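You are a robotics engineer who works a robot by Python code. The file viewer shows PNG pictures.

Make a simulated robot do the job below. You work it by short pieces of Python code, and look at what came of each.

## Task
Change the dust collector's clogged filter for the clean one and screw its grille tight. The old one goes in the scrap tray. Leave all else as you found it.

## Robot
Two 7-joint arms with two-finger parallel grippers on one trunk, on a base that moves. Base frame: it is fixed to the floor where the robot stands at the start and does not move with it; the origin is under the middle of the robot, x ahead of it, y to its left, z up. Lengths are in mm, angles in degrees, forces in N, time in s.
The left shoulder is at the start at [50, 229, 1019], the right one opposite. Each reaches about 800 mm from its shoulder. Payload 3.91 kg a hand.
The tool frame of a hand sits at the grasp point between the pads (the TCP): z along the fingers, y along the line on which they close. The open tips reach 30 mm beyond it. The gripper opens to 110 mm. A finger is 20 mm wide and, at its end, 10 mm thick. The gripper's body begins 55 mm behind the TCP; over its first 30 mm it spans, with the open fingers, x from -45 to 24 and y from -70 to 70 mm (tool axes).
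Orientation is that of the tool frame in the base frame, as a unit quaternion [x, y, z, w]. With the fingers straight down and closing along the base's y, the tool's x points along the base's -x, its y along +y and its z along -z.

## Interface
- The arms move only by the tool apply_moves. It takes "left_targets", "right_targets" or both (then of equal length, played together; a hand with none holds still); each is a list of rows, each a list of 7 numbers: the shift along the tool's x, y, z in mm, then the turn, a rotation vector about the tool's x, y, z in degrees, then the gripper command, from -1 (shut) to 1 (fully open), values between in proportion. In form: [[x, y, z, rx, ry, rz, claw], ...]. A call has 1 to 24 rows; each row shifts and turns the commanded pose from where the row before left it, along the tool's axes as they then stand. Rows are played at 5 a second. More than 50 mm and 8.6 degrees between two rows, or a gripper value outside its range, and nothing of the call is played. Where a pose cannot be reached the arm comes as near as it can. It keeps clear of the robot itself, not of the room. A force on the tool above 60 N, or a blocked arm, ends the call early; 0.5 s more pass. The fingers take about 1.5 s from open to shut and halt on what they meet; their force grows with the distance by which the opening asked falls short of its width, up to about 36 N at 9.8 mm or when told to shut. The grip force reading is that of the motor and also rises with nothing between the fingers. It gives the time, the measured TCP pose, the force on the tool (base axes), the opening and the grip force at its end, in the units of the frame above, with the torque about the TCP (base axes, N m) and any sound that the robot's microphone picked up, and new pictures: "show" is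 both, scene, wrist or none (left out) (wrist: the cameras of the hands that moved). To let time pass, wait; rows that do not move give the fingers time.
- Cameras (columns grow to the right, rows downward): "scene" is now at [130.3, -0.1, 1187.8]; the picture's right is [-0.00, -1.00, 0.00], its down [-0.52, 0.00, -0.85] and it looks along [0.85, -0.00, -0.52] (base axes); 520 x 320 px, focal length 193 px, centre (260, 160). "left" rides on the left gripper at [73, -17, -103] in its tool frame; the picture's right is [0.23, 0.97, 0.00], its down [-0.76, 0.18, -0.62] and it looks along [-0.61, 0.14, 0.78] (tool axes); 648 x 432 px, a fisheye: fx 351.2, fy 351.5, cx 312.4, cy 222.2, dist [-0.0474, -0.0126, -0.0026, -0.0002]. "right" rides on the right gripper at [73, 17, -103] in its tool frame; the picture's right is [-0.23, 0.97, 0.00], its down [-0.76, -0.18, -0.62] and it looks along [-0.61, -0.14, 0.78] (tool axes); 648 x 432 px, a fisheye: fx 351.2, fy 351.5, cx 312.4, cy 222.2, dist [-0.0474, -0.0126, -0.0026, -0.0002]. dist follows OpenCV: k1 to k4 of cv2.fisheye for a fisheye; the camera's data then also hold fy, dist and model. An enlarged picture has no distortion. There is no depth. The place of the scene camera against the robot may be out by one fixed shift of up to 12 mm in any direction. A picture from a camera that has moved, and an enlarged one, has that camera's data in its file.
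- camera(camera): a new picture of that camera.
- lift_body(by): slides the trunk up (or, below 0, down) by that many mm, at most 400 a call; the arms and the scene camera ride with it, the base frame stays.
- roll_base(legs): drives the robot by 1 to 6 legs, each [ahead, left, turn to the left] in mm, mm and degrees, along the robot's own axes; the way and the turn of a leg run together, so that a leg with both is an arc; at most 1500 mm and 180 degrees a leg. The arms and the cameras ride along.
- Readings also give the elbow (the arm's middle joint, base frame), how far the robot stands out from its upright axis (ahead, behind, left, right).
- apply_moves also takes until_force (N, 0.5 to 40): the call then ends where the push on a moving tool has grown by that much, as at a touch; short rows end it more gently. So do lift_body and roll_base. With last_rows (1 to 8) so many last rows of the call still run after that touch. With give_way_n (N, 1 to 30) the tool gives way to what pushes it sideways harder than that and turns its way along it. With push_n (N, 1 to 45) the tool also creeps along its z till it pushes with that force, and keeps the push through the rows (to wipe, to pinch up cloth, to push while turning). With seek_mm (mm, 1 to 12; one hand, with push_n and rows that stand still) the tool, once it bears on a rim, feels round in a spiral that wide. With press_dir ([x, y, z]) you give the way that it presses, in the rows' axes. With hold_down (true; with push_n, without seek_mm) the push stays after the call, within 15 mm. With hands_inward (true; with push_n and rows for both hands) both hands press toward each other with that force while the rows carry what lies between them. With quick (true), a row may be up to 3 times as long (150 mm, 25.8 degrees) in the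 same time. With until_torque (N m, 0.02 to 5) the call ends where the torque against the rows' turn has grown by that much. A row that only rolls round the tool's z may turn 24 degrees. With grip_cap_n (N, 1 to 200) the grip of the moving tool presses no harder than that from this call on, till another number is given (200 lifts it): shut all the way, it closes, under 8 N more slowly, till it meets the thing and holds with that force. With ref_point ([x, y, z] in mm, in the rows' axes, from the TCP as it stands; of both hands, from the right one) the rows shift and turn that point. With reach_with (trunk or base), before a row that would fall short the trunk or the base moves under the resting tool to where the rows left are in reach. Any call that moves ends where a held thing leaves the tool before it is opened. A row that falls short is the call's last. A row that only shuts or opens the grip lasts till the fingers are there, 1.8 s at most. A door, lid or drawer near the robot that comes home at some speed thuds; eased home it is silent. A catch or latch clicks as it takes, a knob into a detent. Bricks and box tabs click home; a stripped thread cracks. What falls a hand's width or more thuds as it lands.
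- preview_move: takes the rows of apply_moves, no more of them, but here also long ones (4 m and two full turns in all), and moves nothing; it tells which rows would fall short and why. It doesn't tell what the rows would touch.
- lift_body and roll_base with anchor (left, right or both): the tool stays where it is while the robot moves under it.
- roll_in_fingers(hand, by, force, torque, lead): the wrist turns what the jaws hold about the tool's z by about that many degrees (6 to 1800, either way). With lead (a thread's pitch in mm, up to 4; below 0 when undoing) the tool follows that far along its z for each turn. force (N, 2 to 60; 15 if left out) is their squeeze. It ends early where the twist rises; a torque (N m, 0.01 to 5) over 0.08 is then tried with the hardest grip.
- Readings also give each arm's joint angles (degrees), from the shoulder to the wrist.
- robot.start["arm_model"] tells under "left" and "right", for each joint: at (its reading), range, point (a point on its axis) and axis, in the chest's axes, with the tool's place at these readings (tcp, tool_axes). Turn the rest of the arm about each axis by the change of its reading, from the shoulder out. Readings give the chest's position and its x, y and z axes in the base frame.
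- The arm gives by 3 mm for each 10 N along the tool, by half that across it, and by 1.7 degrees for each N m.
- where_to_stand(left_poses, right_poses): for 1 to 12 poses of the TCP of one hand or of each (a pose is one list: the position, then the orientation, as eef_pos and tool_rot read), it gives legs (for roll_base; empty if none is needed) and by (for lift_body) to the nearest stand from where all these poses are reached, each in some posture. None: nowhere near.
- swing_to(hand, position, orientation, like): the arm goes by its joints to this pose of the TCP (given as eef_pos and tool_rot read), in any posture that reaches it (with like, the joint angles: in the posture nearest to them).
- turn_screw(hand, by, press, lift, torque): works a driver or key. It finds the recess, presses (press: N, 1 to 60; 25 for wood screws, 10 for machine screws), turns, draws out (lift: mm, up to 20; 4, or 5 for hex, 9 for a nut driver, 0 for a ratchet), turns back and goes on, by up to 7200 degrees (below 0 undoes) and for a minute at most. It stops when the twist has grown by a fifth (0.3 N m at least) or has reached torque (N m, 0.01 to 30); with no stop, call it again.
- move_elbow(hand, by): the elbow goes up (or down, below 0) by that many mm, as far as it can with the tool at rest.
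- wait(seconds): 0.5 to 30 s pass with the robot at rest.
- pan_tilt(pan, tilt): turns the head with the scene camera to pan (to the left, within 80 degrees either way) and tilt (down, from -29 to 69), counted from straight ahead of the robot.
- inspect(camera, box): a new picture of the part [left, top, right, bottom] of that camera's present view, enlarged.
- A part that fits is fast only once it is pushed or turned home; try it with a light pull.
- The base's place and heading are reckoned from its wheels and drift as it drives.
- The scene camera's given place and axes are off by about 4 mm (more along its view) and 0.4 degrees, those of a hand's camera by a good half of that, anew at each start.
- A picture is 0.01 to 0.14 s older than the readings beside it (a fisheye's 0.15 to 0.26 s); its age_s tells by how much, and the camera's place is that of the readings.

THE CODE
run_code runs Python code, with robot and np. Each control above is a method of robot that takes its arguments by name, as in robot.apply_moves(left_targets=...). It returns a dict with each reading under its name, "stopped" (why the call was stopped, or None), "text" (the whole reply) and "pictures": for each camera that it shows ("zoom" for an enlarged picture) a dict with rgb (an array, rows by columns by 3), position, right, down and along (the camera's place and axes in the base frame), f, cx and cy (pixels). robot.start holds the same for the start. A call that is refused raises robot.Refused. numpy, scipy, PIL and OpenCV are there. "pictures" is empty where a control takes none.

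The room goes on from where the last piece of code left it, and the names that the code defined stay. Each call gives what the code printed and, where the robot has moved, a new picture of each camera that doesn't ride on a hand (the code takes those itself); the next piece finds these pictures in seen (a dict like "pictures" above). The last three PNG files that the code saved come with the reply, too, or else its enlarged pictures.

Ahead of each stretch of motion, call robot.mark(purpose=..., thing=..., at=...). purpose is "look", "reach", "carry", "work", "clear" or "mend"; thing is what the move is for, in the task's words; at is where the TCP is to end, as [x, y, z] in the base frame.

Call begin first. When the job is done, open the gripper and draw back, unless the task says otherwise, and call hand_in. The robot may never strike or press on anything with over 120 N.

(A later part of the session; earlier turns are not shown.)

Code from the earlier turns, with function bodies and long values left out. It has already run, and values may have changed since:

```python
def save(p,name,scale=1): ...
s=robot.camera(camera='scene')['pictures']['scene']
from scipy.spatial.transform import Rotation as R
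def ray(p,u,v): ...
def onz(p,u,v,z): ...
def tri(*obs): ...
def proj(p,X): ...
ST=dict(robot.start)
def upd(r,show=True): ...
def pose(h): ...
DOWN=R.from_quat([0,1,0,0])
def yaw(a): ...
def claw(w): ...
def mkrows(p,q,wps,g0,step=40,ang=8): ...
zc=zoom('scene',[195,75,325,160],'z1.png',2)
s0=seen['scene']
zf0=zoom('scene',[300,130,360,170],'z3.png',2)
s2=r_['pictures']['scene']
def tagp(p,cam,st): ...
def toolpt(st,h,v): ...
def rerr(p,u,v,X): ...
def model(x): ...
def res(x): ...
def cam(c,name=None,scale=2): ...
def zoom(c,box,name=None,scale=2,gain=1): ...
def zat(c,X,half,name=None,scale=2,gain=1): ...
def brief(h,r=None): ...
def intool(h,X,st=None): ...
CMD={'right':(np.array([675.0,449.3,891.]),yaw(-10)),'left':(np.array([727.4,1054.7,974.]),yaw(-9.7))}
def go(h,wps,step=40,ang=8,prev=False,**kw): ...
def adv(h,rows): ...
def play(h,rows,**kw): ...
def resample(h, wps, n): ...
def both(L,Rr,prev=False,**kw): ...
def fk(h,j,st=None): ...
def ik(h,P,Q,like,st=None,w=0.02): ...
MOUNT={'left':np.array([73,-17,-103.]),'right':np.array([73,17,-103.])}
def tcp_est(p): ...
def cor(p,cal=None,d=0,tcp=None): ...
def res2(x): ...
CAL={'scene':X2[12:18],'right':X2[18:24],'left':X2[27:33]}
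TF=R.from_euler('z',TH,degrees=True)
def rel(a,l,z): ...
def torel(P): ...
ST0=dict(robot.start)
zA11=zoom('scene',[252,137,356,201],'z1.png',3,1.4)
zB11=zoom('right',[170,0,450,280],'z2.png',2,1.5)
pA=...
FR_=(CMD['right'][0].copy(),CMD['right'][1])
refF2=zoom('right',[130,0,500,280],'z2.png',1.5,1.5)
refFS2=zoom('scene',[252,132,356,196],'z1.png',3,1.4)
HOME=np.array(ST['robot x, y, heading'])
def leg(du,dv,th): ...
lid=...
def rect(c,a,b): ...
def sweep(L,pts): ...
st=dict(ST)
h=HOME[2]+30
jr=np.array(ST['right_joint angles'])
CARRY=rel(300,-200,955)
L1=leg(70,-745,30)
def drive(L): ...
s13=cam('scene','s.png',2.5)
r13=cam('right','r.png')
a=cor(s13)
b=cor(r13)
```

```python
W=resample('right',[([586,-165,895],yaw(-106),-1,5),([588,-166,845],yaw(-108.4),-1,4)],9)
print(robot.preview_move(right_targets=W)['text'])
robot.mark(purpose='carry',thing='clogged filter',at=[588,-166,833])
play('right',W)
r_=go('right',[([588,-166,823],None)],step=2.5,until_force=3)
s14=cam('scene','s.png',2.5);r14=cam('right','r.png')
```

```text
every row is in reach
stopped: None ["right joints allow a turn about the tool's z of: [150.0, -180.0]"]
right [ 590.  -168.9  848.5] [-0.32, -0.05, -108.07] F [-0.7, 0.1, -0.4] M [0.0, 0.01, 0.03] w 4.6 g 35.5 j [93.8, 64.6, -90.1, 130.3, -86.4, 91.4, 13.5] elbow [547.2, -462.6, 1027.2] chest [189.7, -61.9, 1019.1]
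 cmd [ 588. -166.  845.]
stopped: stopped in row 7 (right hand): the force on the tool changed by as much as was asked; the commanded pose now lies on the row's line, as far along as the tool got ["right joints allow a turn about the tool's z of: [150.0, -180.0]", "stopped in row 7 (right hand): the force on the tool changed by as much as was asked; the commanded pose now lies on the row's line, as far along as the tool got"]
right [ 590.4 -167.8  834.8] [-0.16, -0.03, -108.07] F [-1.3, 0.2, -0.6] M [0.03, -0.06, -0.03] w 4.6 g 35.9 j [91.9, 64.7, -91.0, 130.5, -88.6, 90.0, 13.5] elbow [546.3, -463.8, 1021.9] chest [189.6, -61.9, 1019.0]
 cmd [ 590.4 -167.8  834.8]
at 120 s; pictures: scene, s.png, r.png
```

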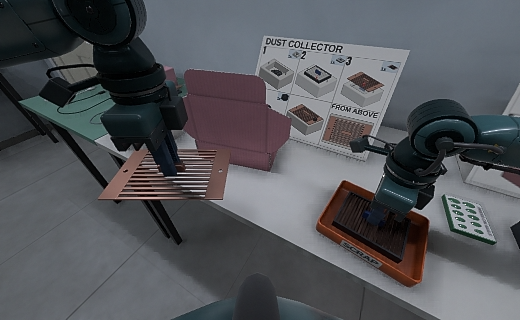

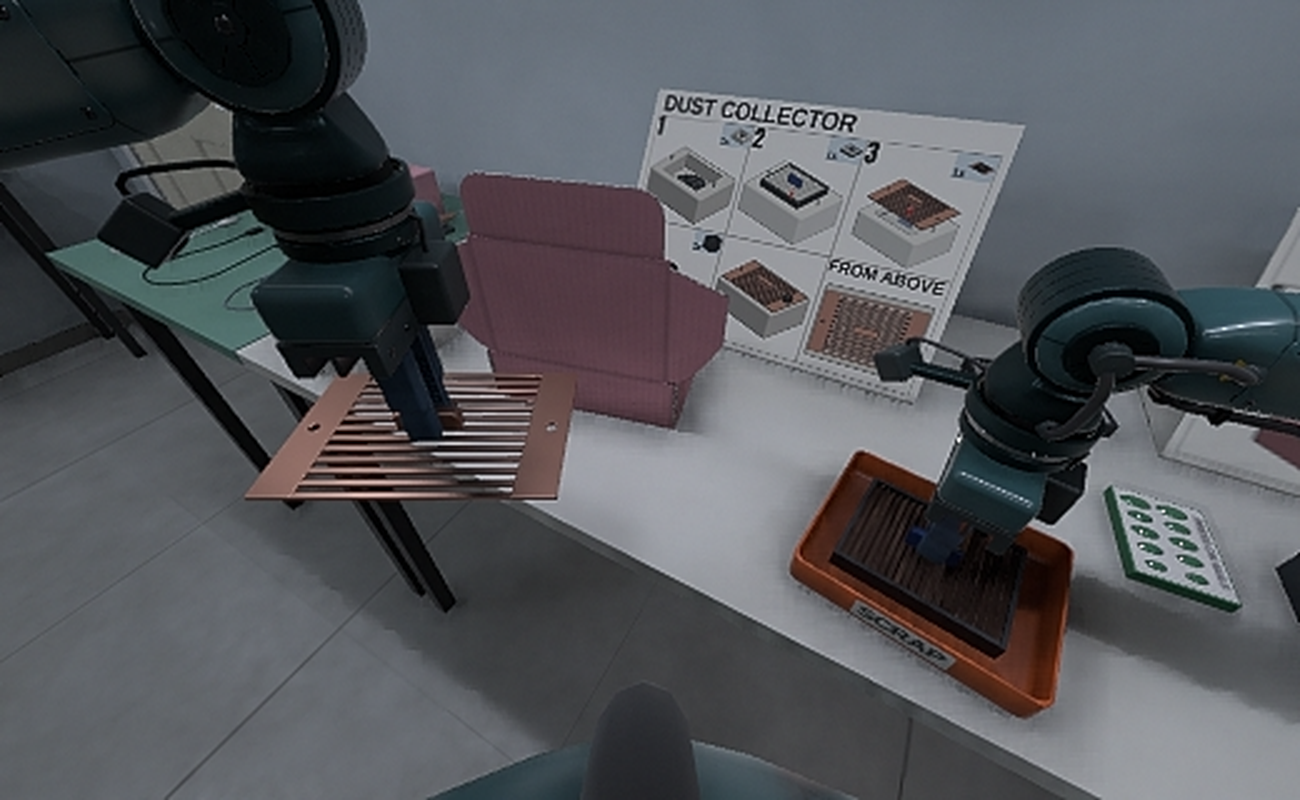

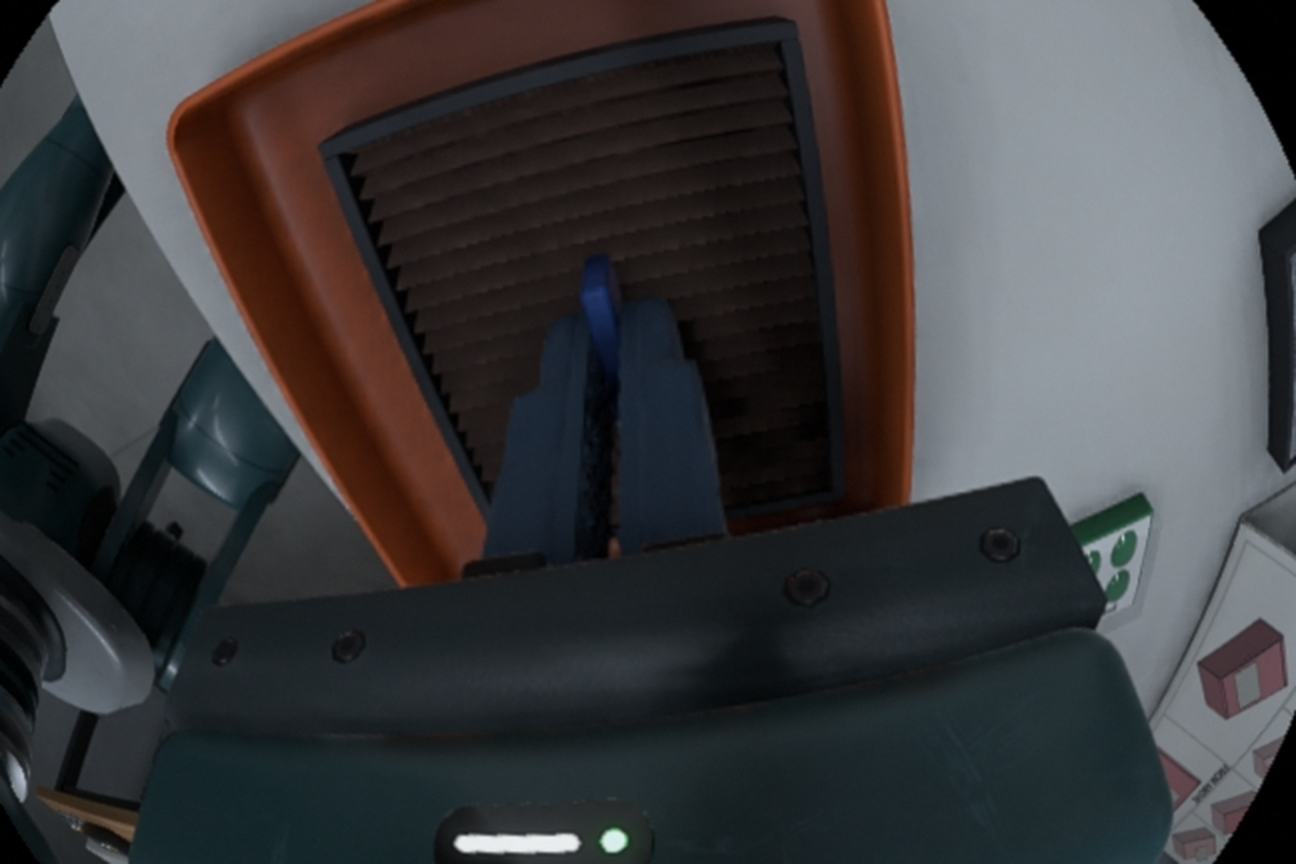

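```python
a=cor(s14)
print('card1 top R',tri((a,1024/2.5,126/2.5),(cor(s2),1243/2.5,95/2.5)))
tagp(s0,'scene',ST0)
print('card2 bottom L',onz(a,1161/2.5,459/2.5,780),onz(cor(s),1088/3,476/3,780))
o,d=ray(a,1298/2.5,210/2.5);print([o+d*(x-o[0])/d[0] for x in(840,870,900)])
V=[onz(cor(zf0),u/2,v/2,797.5) for u,v in[(231,219),(377,402),(853,367)]];print(V,(V[0]+V[2])/2,np.degrees(np.arctan2(*(V[0]-V[1])[1::-1])),np.degrees(np.arctan2(*(V[2]-V[1])[1::-1])))
print([onz(cor(r13),u/2,v/2,797.5) for u,v in[(1171,432),(1064,430),(1101,569)]])
save(s0,'s.png',2.5)
```

```text
card1 top R (array([ 951.6, -190.3, 1042. ]), [0.8, 0.8])
card2 bottom L [ 804.5 -407.2  780. ] [ 801.8 -413.   780. ]
[array([ 840. , -369.1, 1019.5]), array([ 870. , -388.6, 1011.6]), array([ 900. , -408.2, 1003.6])]
[array([ 901.2, -229.3,  797.5]), array([ 799.5, -242.4,  797.5]), array([ 817.4, -367.2,  797.5])] [ 859.3 -298.2  797.5] 7.325025900091554 -81.84163835023351
[array([ 901.7, -227.2,  797.5]), array([ 802.9, -239.2,  797.5]), array([ 919.8, -352.6,  797.5])]
at 120 s; pictures: s.png
```

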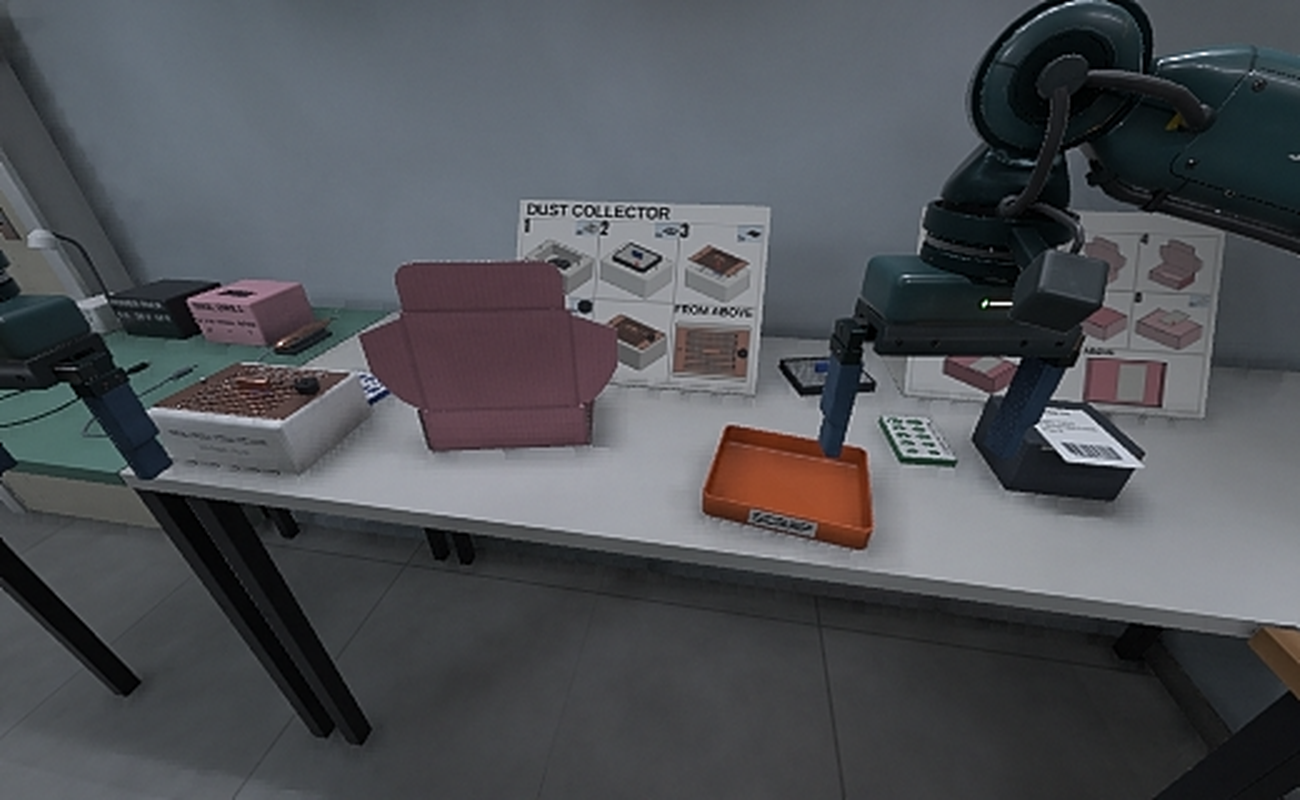

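```python
CMD['right']=(np.array([589.7,-167.8,834.8]),yaw(-108.3))
W=[[0,0,0,0,0,0,claw(24)]]+resample('right',[([589.7,-167.8,862],None,claw(24),2),([630,-190,895],yaw(-104),claw(24),2),([820,-290,900],yaw(-85),claw(24),6),([860,-297,885],yaw(-82.2),claw(24),3)],13)
print(robot.preview_move(right_targets=W)['text'])
robot.mark(purpose='reach',thing='clean filter',at=[860,-297,885])
play('right',W)
s15=cam('scene');r15=cam('right','r.png')
zB15=zoom('right',[170,0,450,280],'z2.png',2,1.3);zA15=zat('scene',[860,-270,860],70,'z1.png',3,1.4)
```

```text
every row is in reach
stopped: None ["right joints allow a turn about the tool's z of: [240.0, -100.0]"]
right [ 859.  -296.4  883.9] [-0.4, 0.11, -82.14] F [0.1, -0.4, -0.3] M [0.0, -0.02, 0.0] w 23.7 g 0.2 j [94.9, 52.2, -87.6, 58.7, -90.4, 97.3, -71.7] elbow [584.0, -410.5, 1034.6] chest [189.5, -61.9, 1019.6]
 cmd [ 860. -297.  885.]
at 124 s; pictures: scene, r.png, z2.png, z1.png
```

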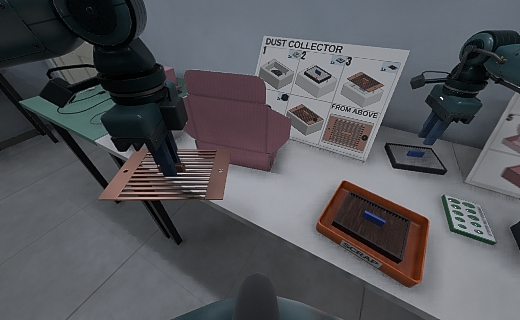

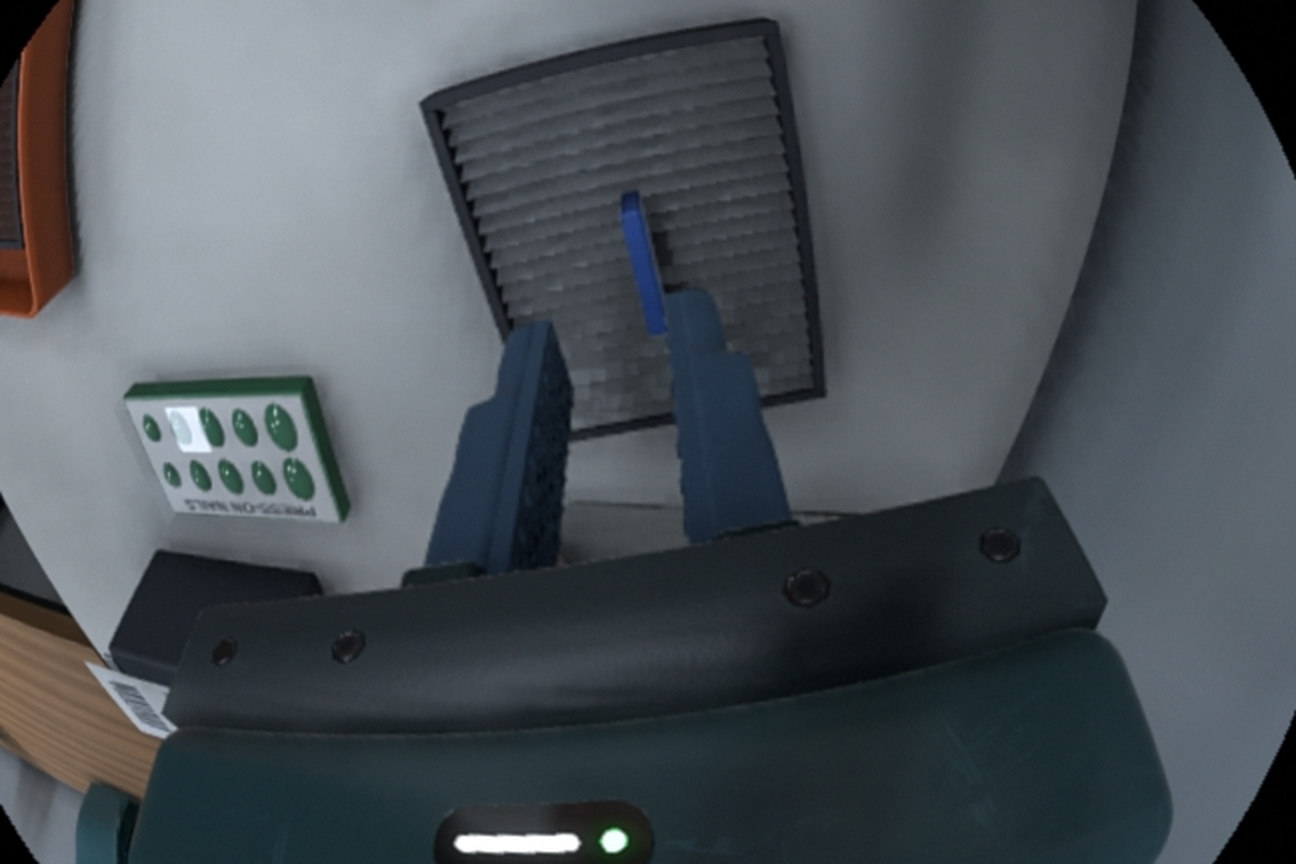

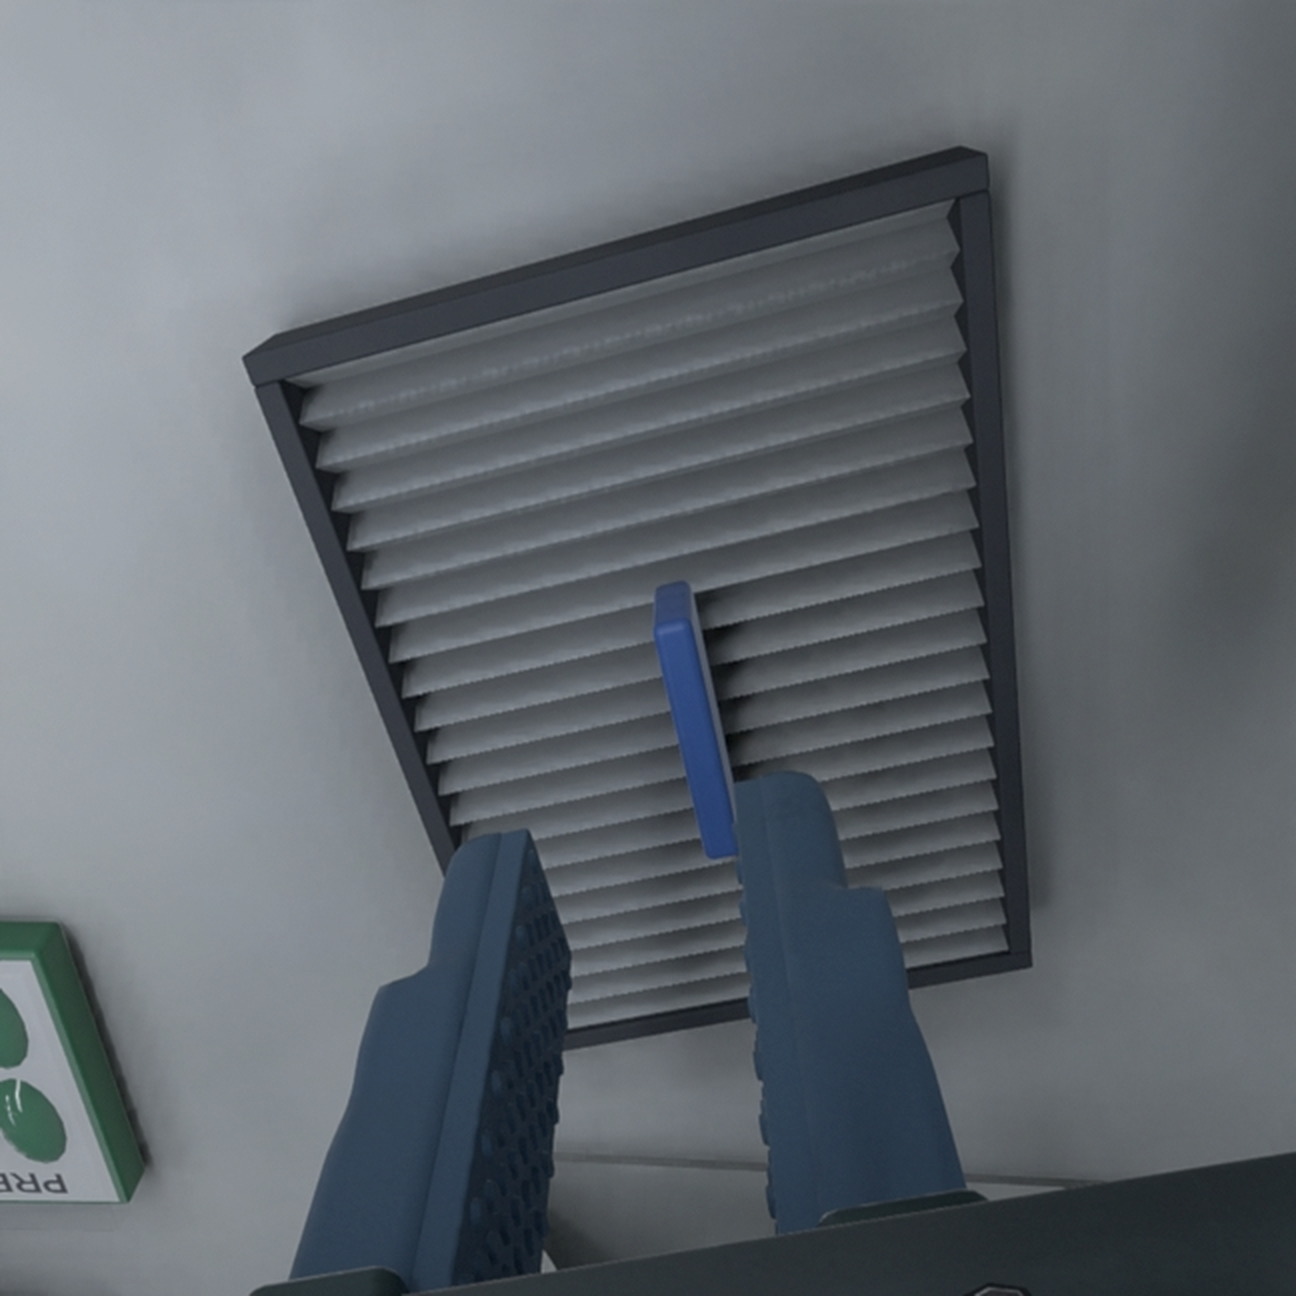

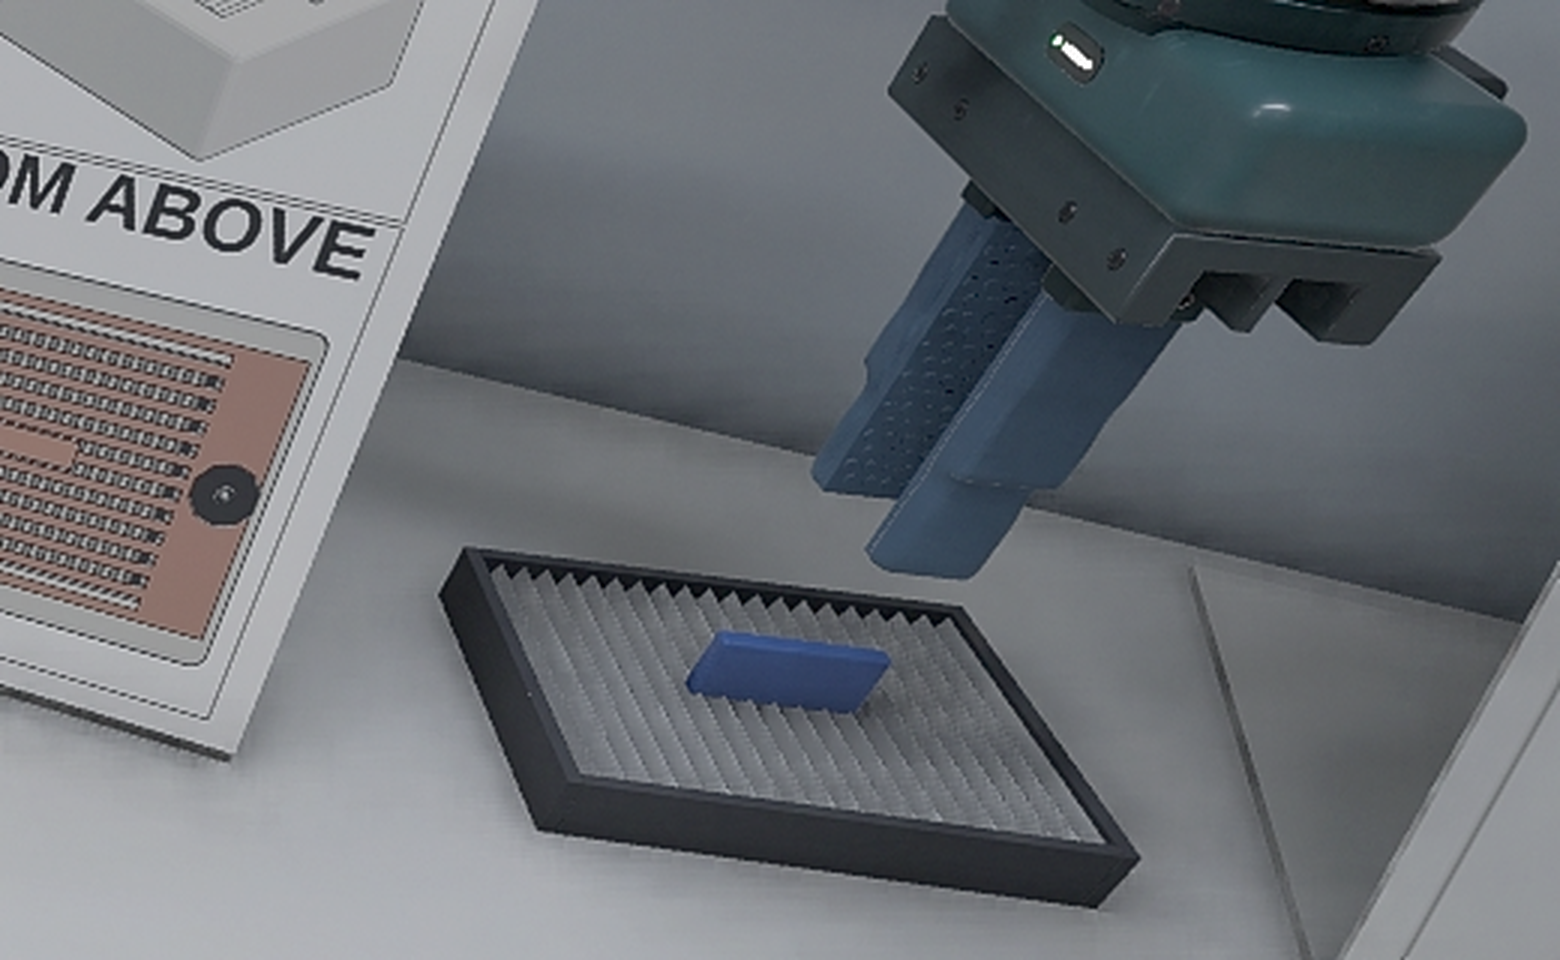

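```python
def toolcam(p):
    h=p['cam'];c=CAL[h];F=p['frame'];q=dict(p);Rr=R.from_rotvec(c[3:],degrees=True)
    q['position']=MOUNT[h]+c[:3]
    for k in('right','down','along'): q[k]=Rr.apply(F.inv().apply(p[k]))
    return q
for p in (refF2,zB15,zB11,r15): print(np.round(toolcam(p)['along'],4).tolist(),np.round(toolcam(p)['right'],4).tolist())
def rectfit(p,pts,z):
    V=[onz(toolcam(p),u-.3,v-.3,z) for u,v in pts];c=(V[0]+V[2])/2;e1=V[1]-V[0];e2=V[1]-V[2]
    print('z',z,'c',c,'size',round(np.linalg.norm(e1),1),round(np.linalg.norm(e2),1),'ang',round(np.degrees(np.arctan2(-e1[0],e1[1])),2),round(np.degrees(np.arctan2(e2[1],e2[0])),2));return c
rectfit(refF2,np.array([(141,391),(669,242),(691,769)])/1.5,33.3)
for z in(84,86,88): rectfit(zB15,np.array([(242,357),(988,154),(1032,966)])/2,z)
for A,B in [((569,783),(242,357)),((464,547),(988,154)),((962,606),(1032,966))]: print(tri((cor(zA15),A[0]/3,A[1]/3),(cor(zB15),B[0]/2,B[1]/2)))
```

```text
[-0.6061, -0.1476, 0.7816] [-0.2325, 0.9726, 0.0032]
[-0.6061, -0.1468, 0.7816] [-0.2305, 0.973, 0.0041]
[-0.6039, -0.1427, 0.7841] [-0.2311, 0.9729, -0.001]
[-0.6061, -0.1468, 0.7816] [-0.2305, 0.973, 0.0041]
z 33.3 c [-0.2  0.1 33.3] size 100.9 126.6 ang 0.02 0.23
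z 84 c [-3.1  7.  84. ] size 99.3 124.5 ang 0.4 0.37
z 86 c [-4.   6.8 86. ] size 100.4 125.8 ang 0.4 0.37
z 88 c [-4.8  6.7 88. ] size 101.4 127.1 ang 0.4 0.37
(array([ 807.9, -243.1,  795.4]), [0.6, 0.6])
(array([ 908.4, -229.9,  795.7]), [0.5, 0.5])
(array([ 924.7, -355.7,  795.8]), [0.2, 0.2])
at 124 s; pictures: none, as the robot has not moved
```

```python
p,q=CMD['right'];P=p+q.apply([-4.3,6.6,53.9]);Q=q*R.from_rotvec([0,0,.25],degrees=True)
robot.mark(purpose='reach',thing='clean filter',at=P.tolist())
play('right',resample('right',[(P+[0,0,24],Q,None,3),(P,Q,None,4)],7))
r16=cam('right');zB16=zoom('right',[130,0,500,280],'z2.png',1.5,1.5)
```

```text
stopped: None ["right joints allow a turn about the tool's z of: [240.0, -100.0]"]
right [ 868.3 -299.6  830.6] [-0.31, 0.18, -82.14] F [-0.9, 0.4, 0.1] M [-0.01, 0.01, 0.03] w 23.7 g 0.0 j [89.1, 51.5, -88.1, 56.2, -90.9, 91.0, -73.4] elbow [590.4, -407.8, 1015.5] chest [189.6, -61.9, 1019.6]
 cmd [ 867.1 -300.4  831.1]
at 126 s; pictures: scene, z2.png
```

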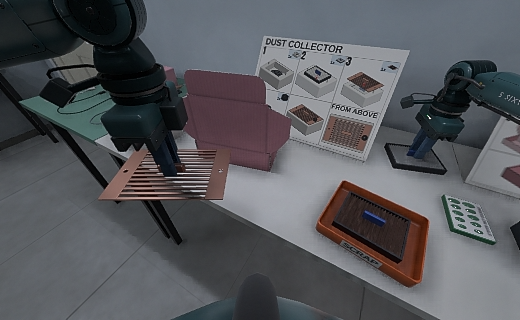

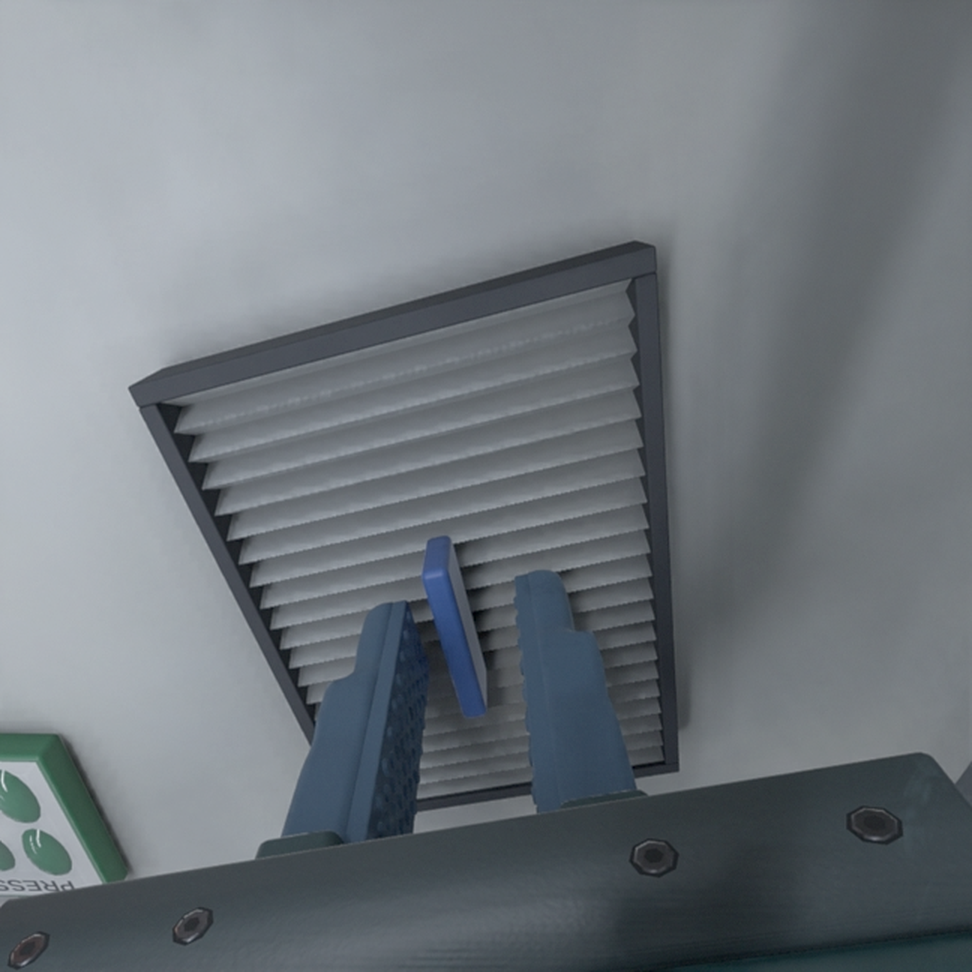

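```python
c=rectfit(zB16,np.array([(128,388),(656,248),(679,771)])/1.5,33.5)
play('right',[[c[0]+.2,c[1]-.1,0.2,0,0,0,claw(18)],[0,0,0,0,0,0,-1],[0,0,0,0,0,0,-1]])
p,q=CMD['right'];CARRY=rel(300,-200,955);hd=ST['robot x, y, heading'][2]
W=resample('right',[(p+[-2,0,15],None,-1,2),(p+[-40,5,70],None,-1,3),(CARRY,yaw(hd-89.75),-1,9)],14)
print(robot.preview_move(right_targets=W)['text'])
assert 3<ST['right_width']<7
robot.mark(purpose='carry',thing='clean filter',at=[690.5,529.6,915])
play('right',W)
zB17=zoom('right',[130,0,500,280],'z2.png',1.5,1.5)
d=torel([HOME[0]+3,HOME[1]-5,0]);L2=leg(d[0]*.985,d[1]*.985,HOME[2]-hd-0.3);print(L2)
```

```text
z 33.5 c [ 0.2 -2.5 33.5] size 101.0 126.5 ang 0.71 0.67
stopped: None ["right joints allow a turn about the tool's z of: [240.0, -100.0]"]
right [ 866.1 -298.5  830.1] [-0.24, 0.1, -82.3] F [-0.5, 0.8, 0.1] M [0.02, -0.05, -0.02] w 4.7 g 35.8 j [89.1, 52.0, -88.1, 57.4, -90.9, 91.0, -72.8] elbow [588.6, -409.1, 1019.9] chest [189.6, -61.9, 1019.6]
 cmd [ 864.5 -300.3  830.9]
every row is in reach
stopped: None ["right joints allow a turn about the tool's z of: [190.0, -160.0]"]
right [ 542.2 -147.7  952.8] [-0.19, -0.13, -69.89] F [-0.3, -0.3, -0.5] M [0.0, -0.01, -0.01] w 4.7 g 36.3 j [106.6, 57.8, -79.6, 132.2, -66.3, 101.9, -12.7] elbow [562.5, -441.4, 1075.6] chest [189.6, -61.8, 1019.6]
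 cmd [ 540.2 -148.4  955. ]
[121.4773313615379, 742.8686733312849, np.float64(-29.8)]
at 130 s; pictures: scene, z2.png
```

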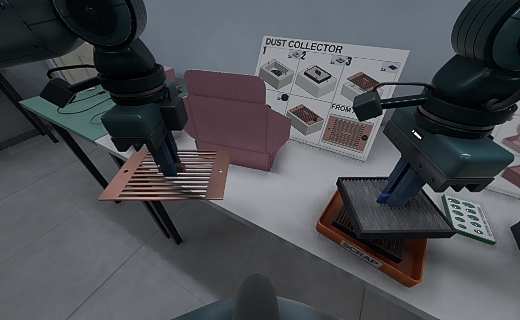

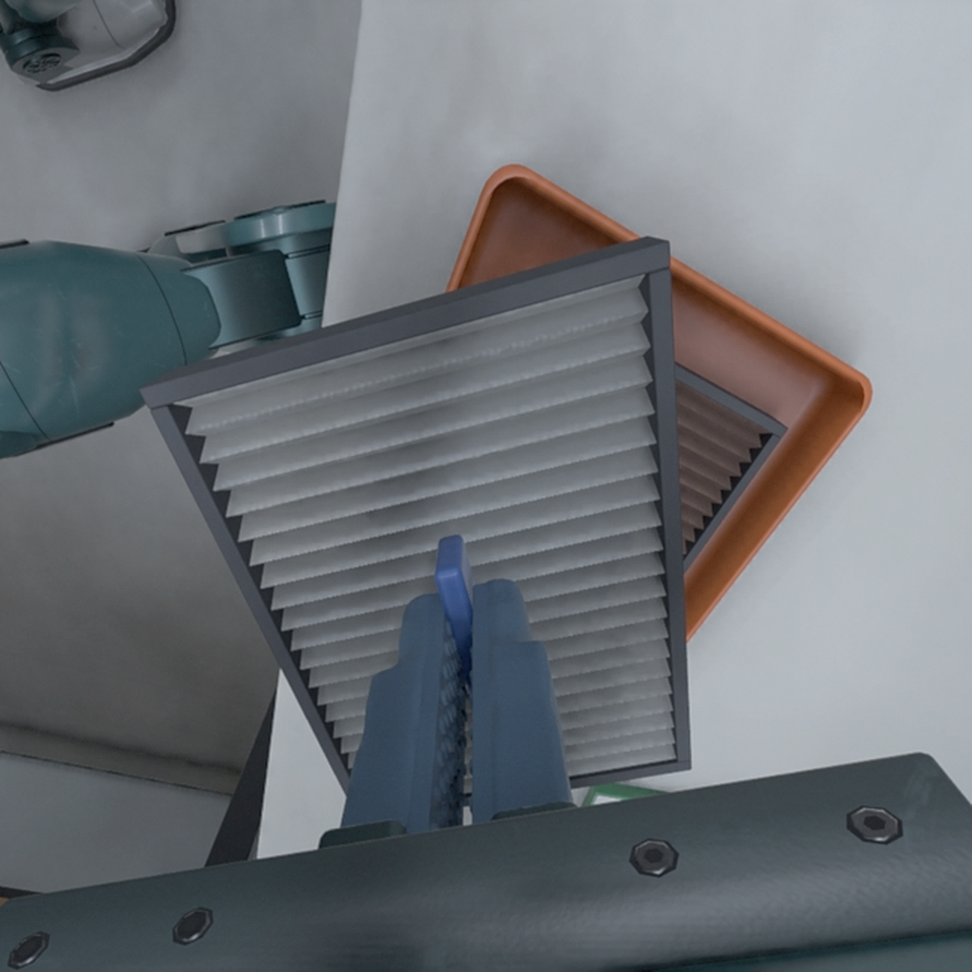

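```python
robot.mark(purpose='carry',thing='clean filter',at=[507,449,955])
drive([[float(x) for x in L2]])
zA18=zoom('scene',[247,134,361,204],'z1.png',3,1.4)
```

```text
[244.1, 682.3, -9.6]
stopped: None []
left [626.5 769.8 958.1] [-0.09, 0.07, -99.17] F [-0.6, 0.8, -1.7] M [-0.02, -0.03, 0.02] w 11.2 g 36.5 j [107.7, 44.3, -84.2, 118.7, 110.0, -99.5, -12.9] elbow [588.1, 1063.6, 1094.7] chest [246.4, 681.0, 1019.1]
right [512.1 434.4 953.7] [-0.31, -0.19, -99.01] F [0.5, 0.1, -0.4] M [-0.01, 0.02, 0.03] w 4.7 g 35.9 j [106.6, 57.8, -79.6, 132.2, -66.4, 101.9, -12.8] elbow [387.5, 172.8, 1076.4] chest [246.4, 681.0, 1019.1]
cmd [624.1 770.2 960. ] [506.5 435.1 955. ]
at 137 s; pictures: scene, z1.png
```

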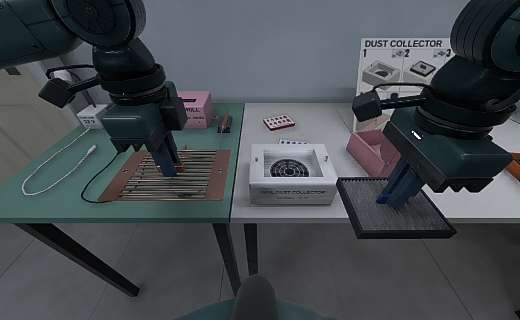

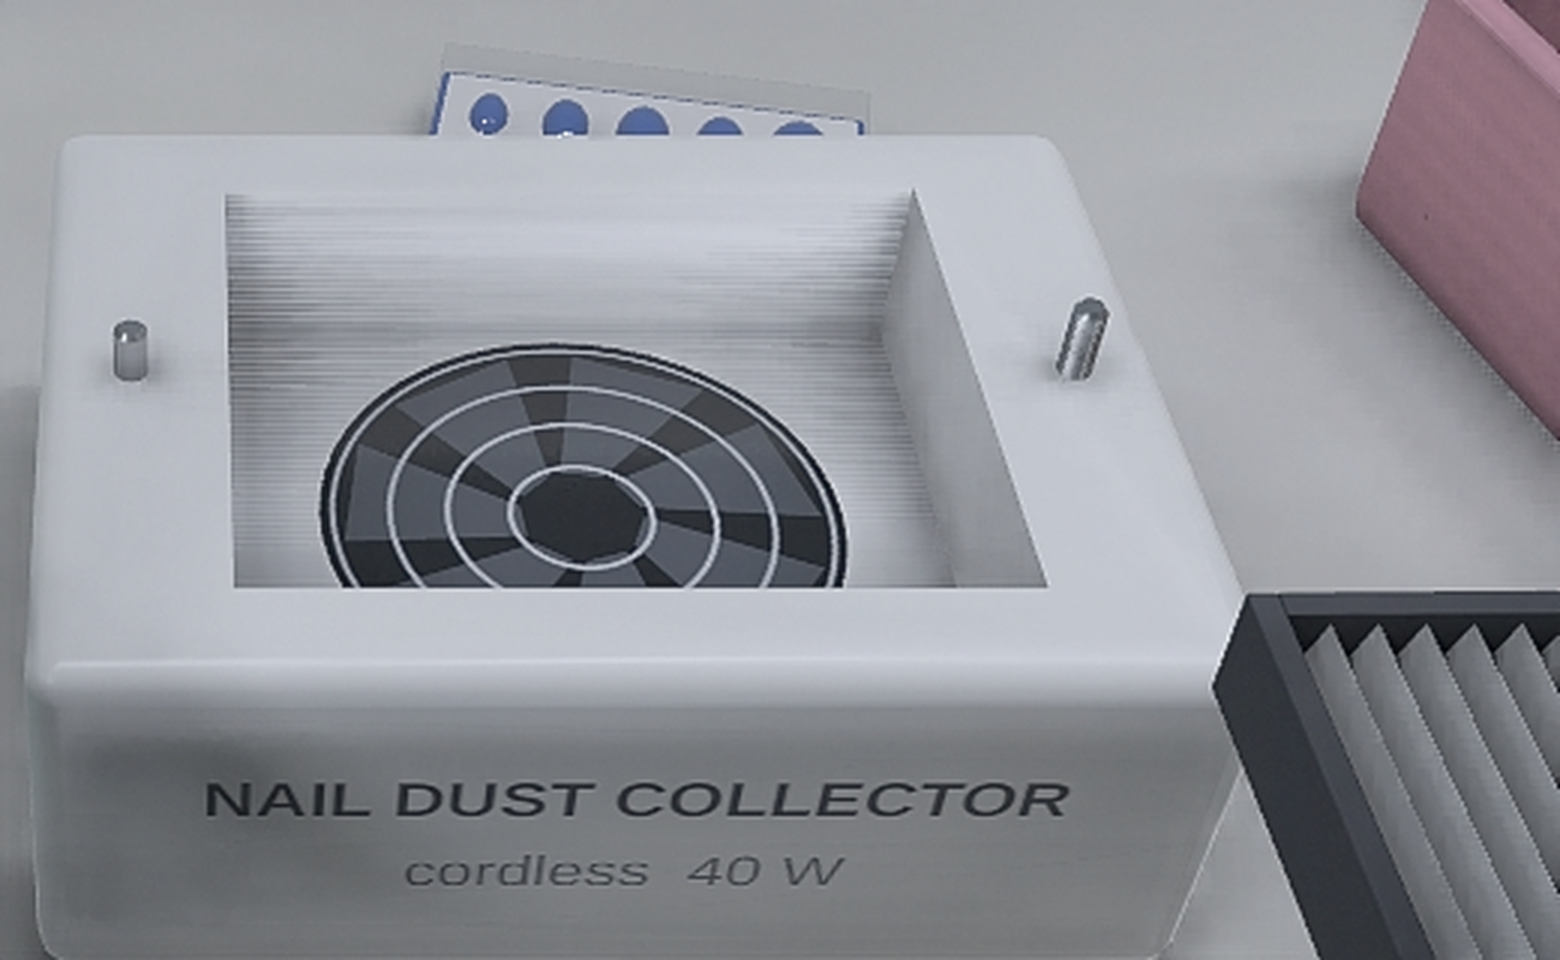

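```python
pN=dict(pFL=(234,588),pFR=(1049,586),pBR=(914,188),pBL=(225,192),pin=(131,329),stud=(1091,305))
zz=dict(pFL=855.8,pFR=855.8,pBR=855.8,pBL=855.8,pin=865.2,stud=870.3)
def rigid(A,B):
    A=np.array(A)[:,:2];B=np.array(B)[:,:2];a=A-A.mean(0);b=B-B.mean(0)
    th=np.arctan2((a[:,0]*b[:,1]-a[:,1]*b[:,0]).sum(),(a*b).sum());Rz=R.from_euler('z',th)
    f=lambda P:Rz.apply(np.array(P)-np.r_[A.mean(0),0])+np.r_[B.mean(0),0]
    print('turn',round(np.degrees(th),2),'shift',B.mean(0)-A.mean(0),'res',np.round([np.linalg.norm(f(np.r_[x,0])[:2]-y) for x,y in zip(A,B)],2).tolist());return f,np.degrees(th)
A=[onz(cor(zA11),pA[k][0]/3,pA[k][1]/3,zz[k]) for k in pN];B=[onz(cor(zA18),pN[k][0]/3,pN[k][1]/3,zz[k]) for k in pN]
MV,DTH=rigid(A,B)
r18=cam('right');l18=cam('left');print(tcp_est(r18),tcp_est(l18))
CMD['right']=(np.array([509.5,434.6,954.5]),CMD['right'][1]);print((CMD['right'][1]*DOWN.inv()).as_euler('xyz',degrees=True))
P=MV(FR_[0]);Q=yaw(-99.45+DTH);print(P)
robot.mark(purpose='carry',thing='clean filter',at=P.tolist())
play('right',resample('right',[(P+[-40,-18,78],Q,-1,5),(P+[0,0,64],Q,-1,3),(P+[0,0,45],Q,-1,3)],11))
zB19=zoom('right',[130,0,500,280],'z2.png',1.5,1.5);zA19=zoom('scene',[245,132,349,196],'z1.png',3,1.4)
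```

```text
turn 0.25 shift [3.5 0.8] res [0.22, 0.23, 0.23, 0.24, 0.1, 0.32]
[512.6 434.6 953.5] [626.  769.7 958.8]
[  0.    0.  -99.4]
[694.  530.4 870.5]
stopped: None ["right joints allow a turn about the tool's z of: [200.0, -150.0]"]
right [696.4 531.3 912.6] [-0.39, -0.27, -99.01] F [0.1, -0.1, 0.9] M [0.0, -0.02, 0.04] w 4.7 g 36.2 j [99.7, 24.8, -87.8, 91.5, -80.8, 96.3, -23.1] elbow [520.8, 291.5, 1069.1] chest [246.4, 681.3, 1018.8]
 cmd [694.  530.4 915.5]
at 139 s; pictures: scene, z2.png, z1.png
```

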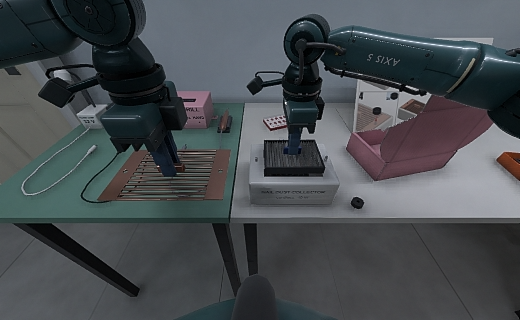

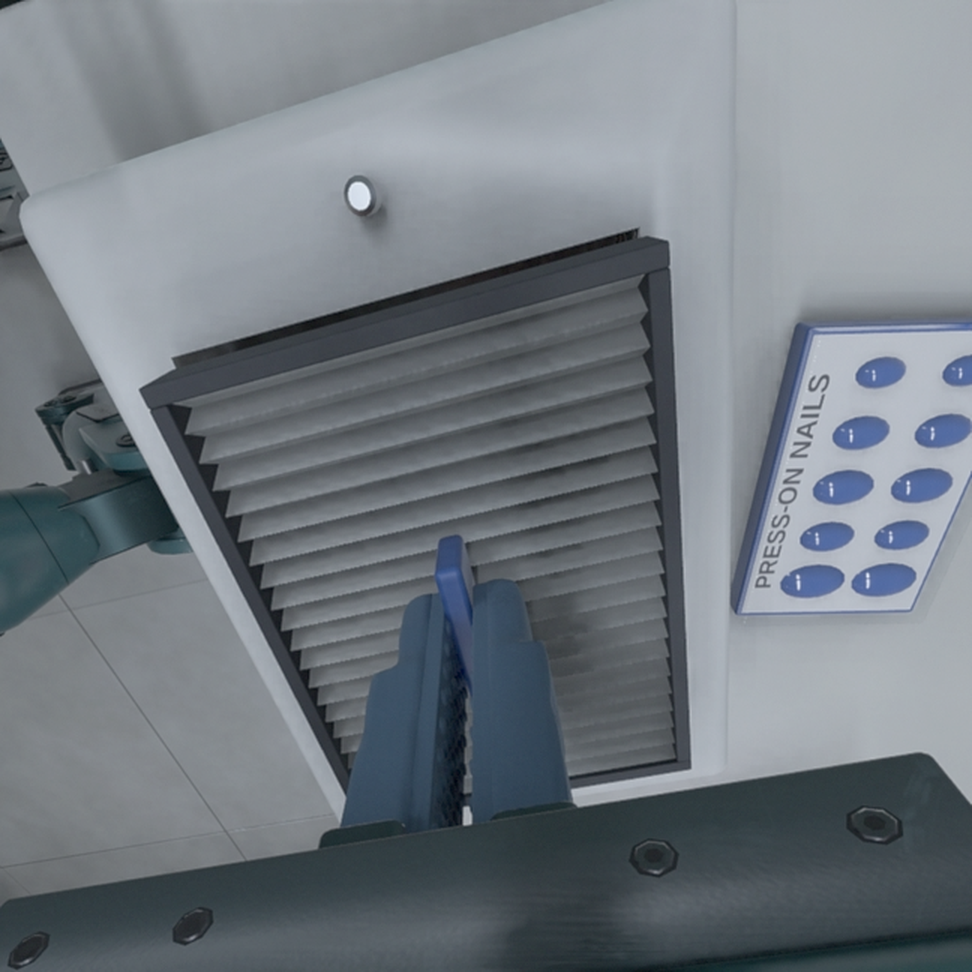

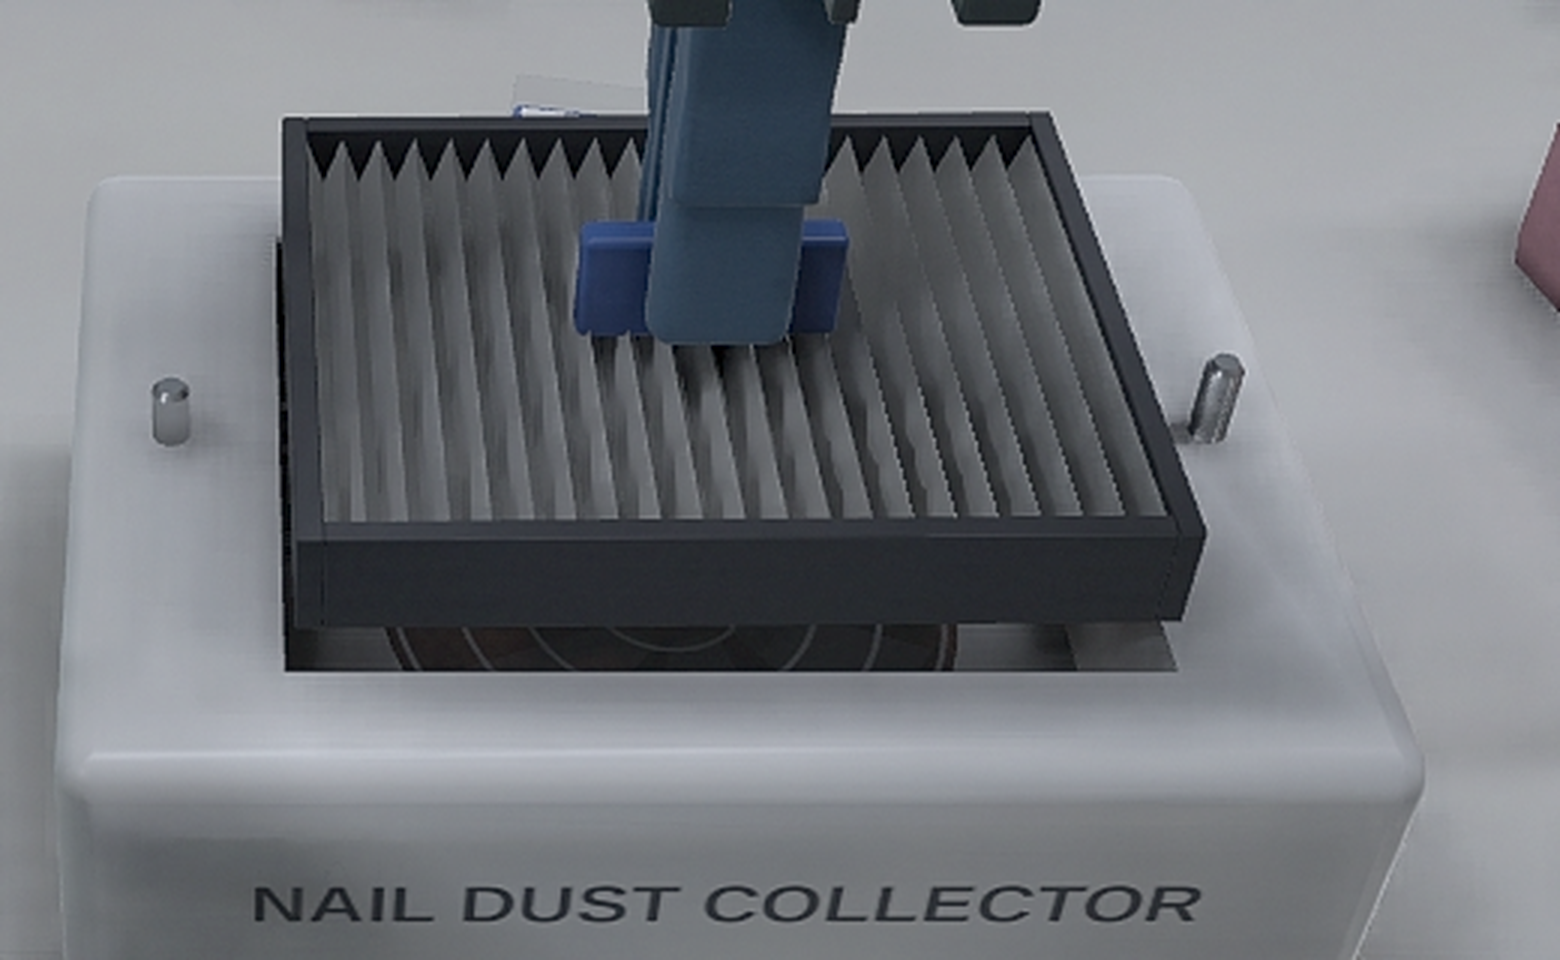

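```python
def tc(p):
    q=toolcam(p);t=toolcam(zB15)
    for k in('right','down','along'): q[k]=t[k]
    return q
for p,pts,z in[(refF2,[(177,362),(645,232),(365,199)],59.7),(zB19,[(172,357),(639,228),(359,195)],59.3)]:
    V=[onz(tc(p),u/1.5-.3,v/1.5-.3,zz_) for (u,v),zz_ in zip(pts,(z,z,z-9.4))];print(V,(V[0]+V[1])/2)
print([onz(tc(zB19),u/1.5-.3,v/1.5-.3,33.3) for u,v in[(140,390),(669,242),(691,768)]])
for p,f,k in[(refFS2,[(303,531),(1218,526),(1041,102),(272,106)],[(293,663),(1186,662),(264,231)]),(zA19,[(296,542),(1207,535),(1049,112),(283,119)],[(285,671),(1178,671),(276,239)])]:
    F=np.array([TF.inv().apply(onz(cor(p),u/3,v/3,882.2)) for u,v in f]);K=np.array([TF.inv().apply(onz(cor(p),u/3,v/3,855.8)) for u,v in k]);c=(K[1]+K[2])/2
    print((F-c)[:,:2].tolist().__len__(),(F-c)[:,:2].round(1).tolist(),(K-c)[:,:2].round(1).tolist(),(F.mean(0)-c))
```

```text
[array([ 64. , -52.5,  59.7]), array([63.5, 51.9, 59.7]), array([81.2, -0.3, 50.3])] [63.7 -0.3 59.7]
[array([ 65.2, -52.9,  59.3]), array([64.4, 50.7, 59.3]), array([82. , -1.2, 49.9])] [64.8 -1.1 59.3]
[array([ 63.3, -50.3,  33.3]), array([63.2, 50.8, 33.3]), array([-62.9,  50.6,  33.3])]
4 [[-50.8, 63.7], [-49.8, -62.9], [51.0, -62.2], [50.0, 64.2]] [[-50.7, 64.1], [-50.6, -64.6], [50.6, 64.6]] [ 0.1  0.7 26.4]
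4 [[-51.3, 62.8], [-49.4, -63.0], [50.6, -61.9], [48.2, 63.7]] [[-50.7, 64.0], [-50.2, -64.6], [50.2, 64.6]] [-0.5  0.4 26.4]
at 139 s; pictures: none, as the robot has not moved
```

```python
p,q=CMD['right'];P=p+q.apply([0.4,-0.8,0]);Q=R.from_euler('xyz',[0.2,0.15,-0.2],degrees=True)*q
robot.mark(purpose='carry',thing='clean filter',at=(P-[0,0,45]).tolist())
r_=play('right',resample('right',[(P-[0,0,3],Q,None,1),(P-[0,0,15],Q,None,5),(P-[0,0,39],Q,None,5),(P-[0,0,51],Q,None,6)],17),until_force=5)
zB20=zoom('right',[130,0,500,280],'z2.png',1.5,1.5);zA20=zoom('scene',[245,137,349,201],'z1.png',3,1.4)
```

```text
stopped: stopped in row 15 (right hand): the force on the tool changed by as much as was asked; the commanded pose now lies on the row's line, as far along as the tool got ["right joints allow a turn about the tool's z of: [190.0, -150.0]", "stopped in row 15 (right hand): the force on the tool changed by as much as was asked; the commanded pose now lies on the row's line, as far along as the tool got"]
right [695.  530.8 870.1] [-0.24, -0.1, -99.08] F [0.1, -0.8, 0.5] M [0.06, -0.04, -0.02] w 4.7 g 35.7 j [95.6, 25.5, -90.0, 93.4, -84.6, 92.3, -22.4] elbow [519.9, 286.0, 1047.5] chest [246.3, 681.3, 1018.7]
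 cmd [695.  530.8 870.1]
at 143 s; pictures: scene, z2.png, z1.png
```

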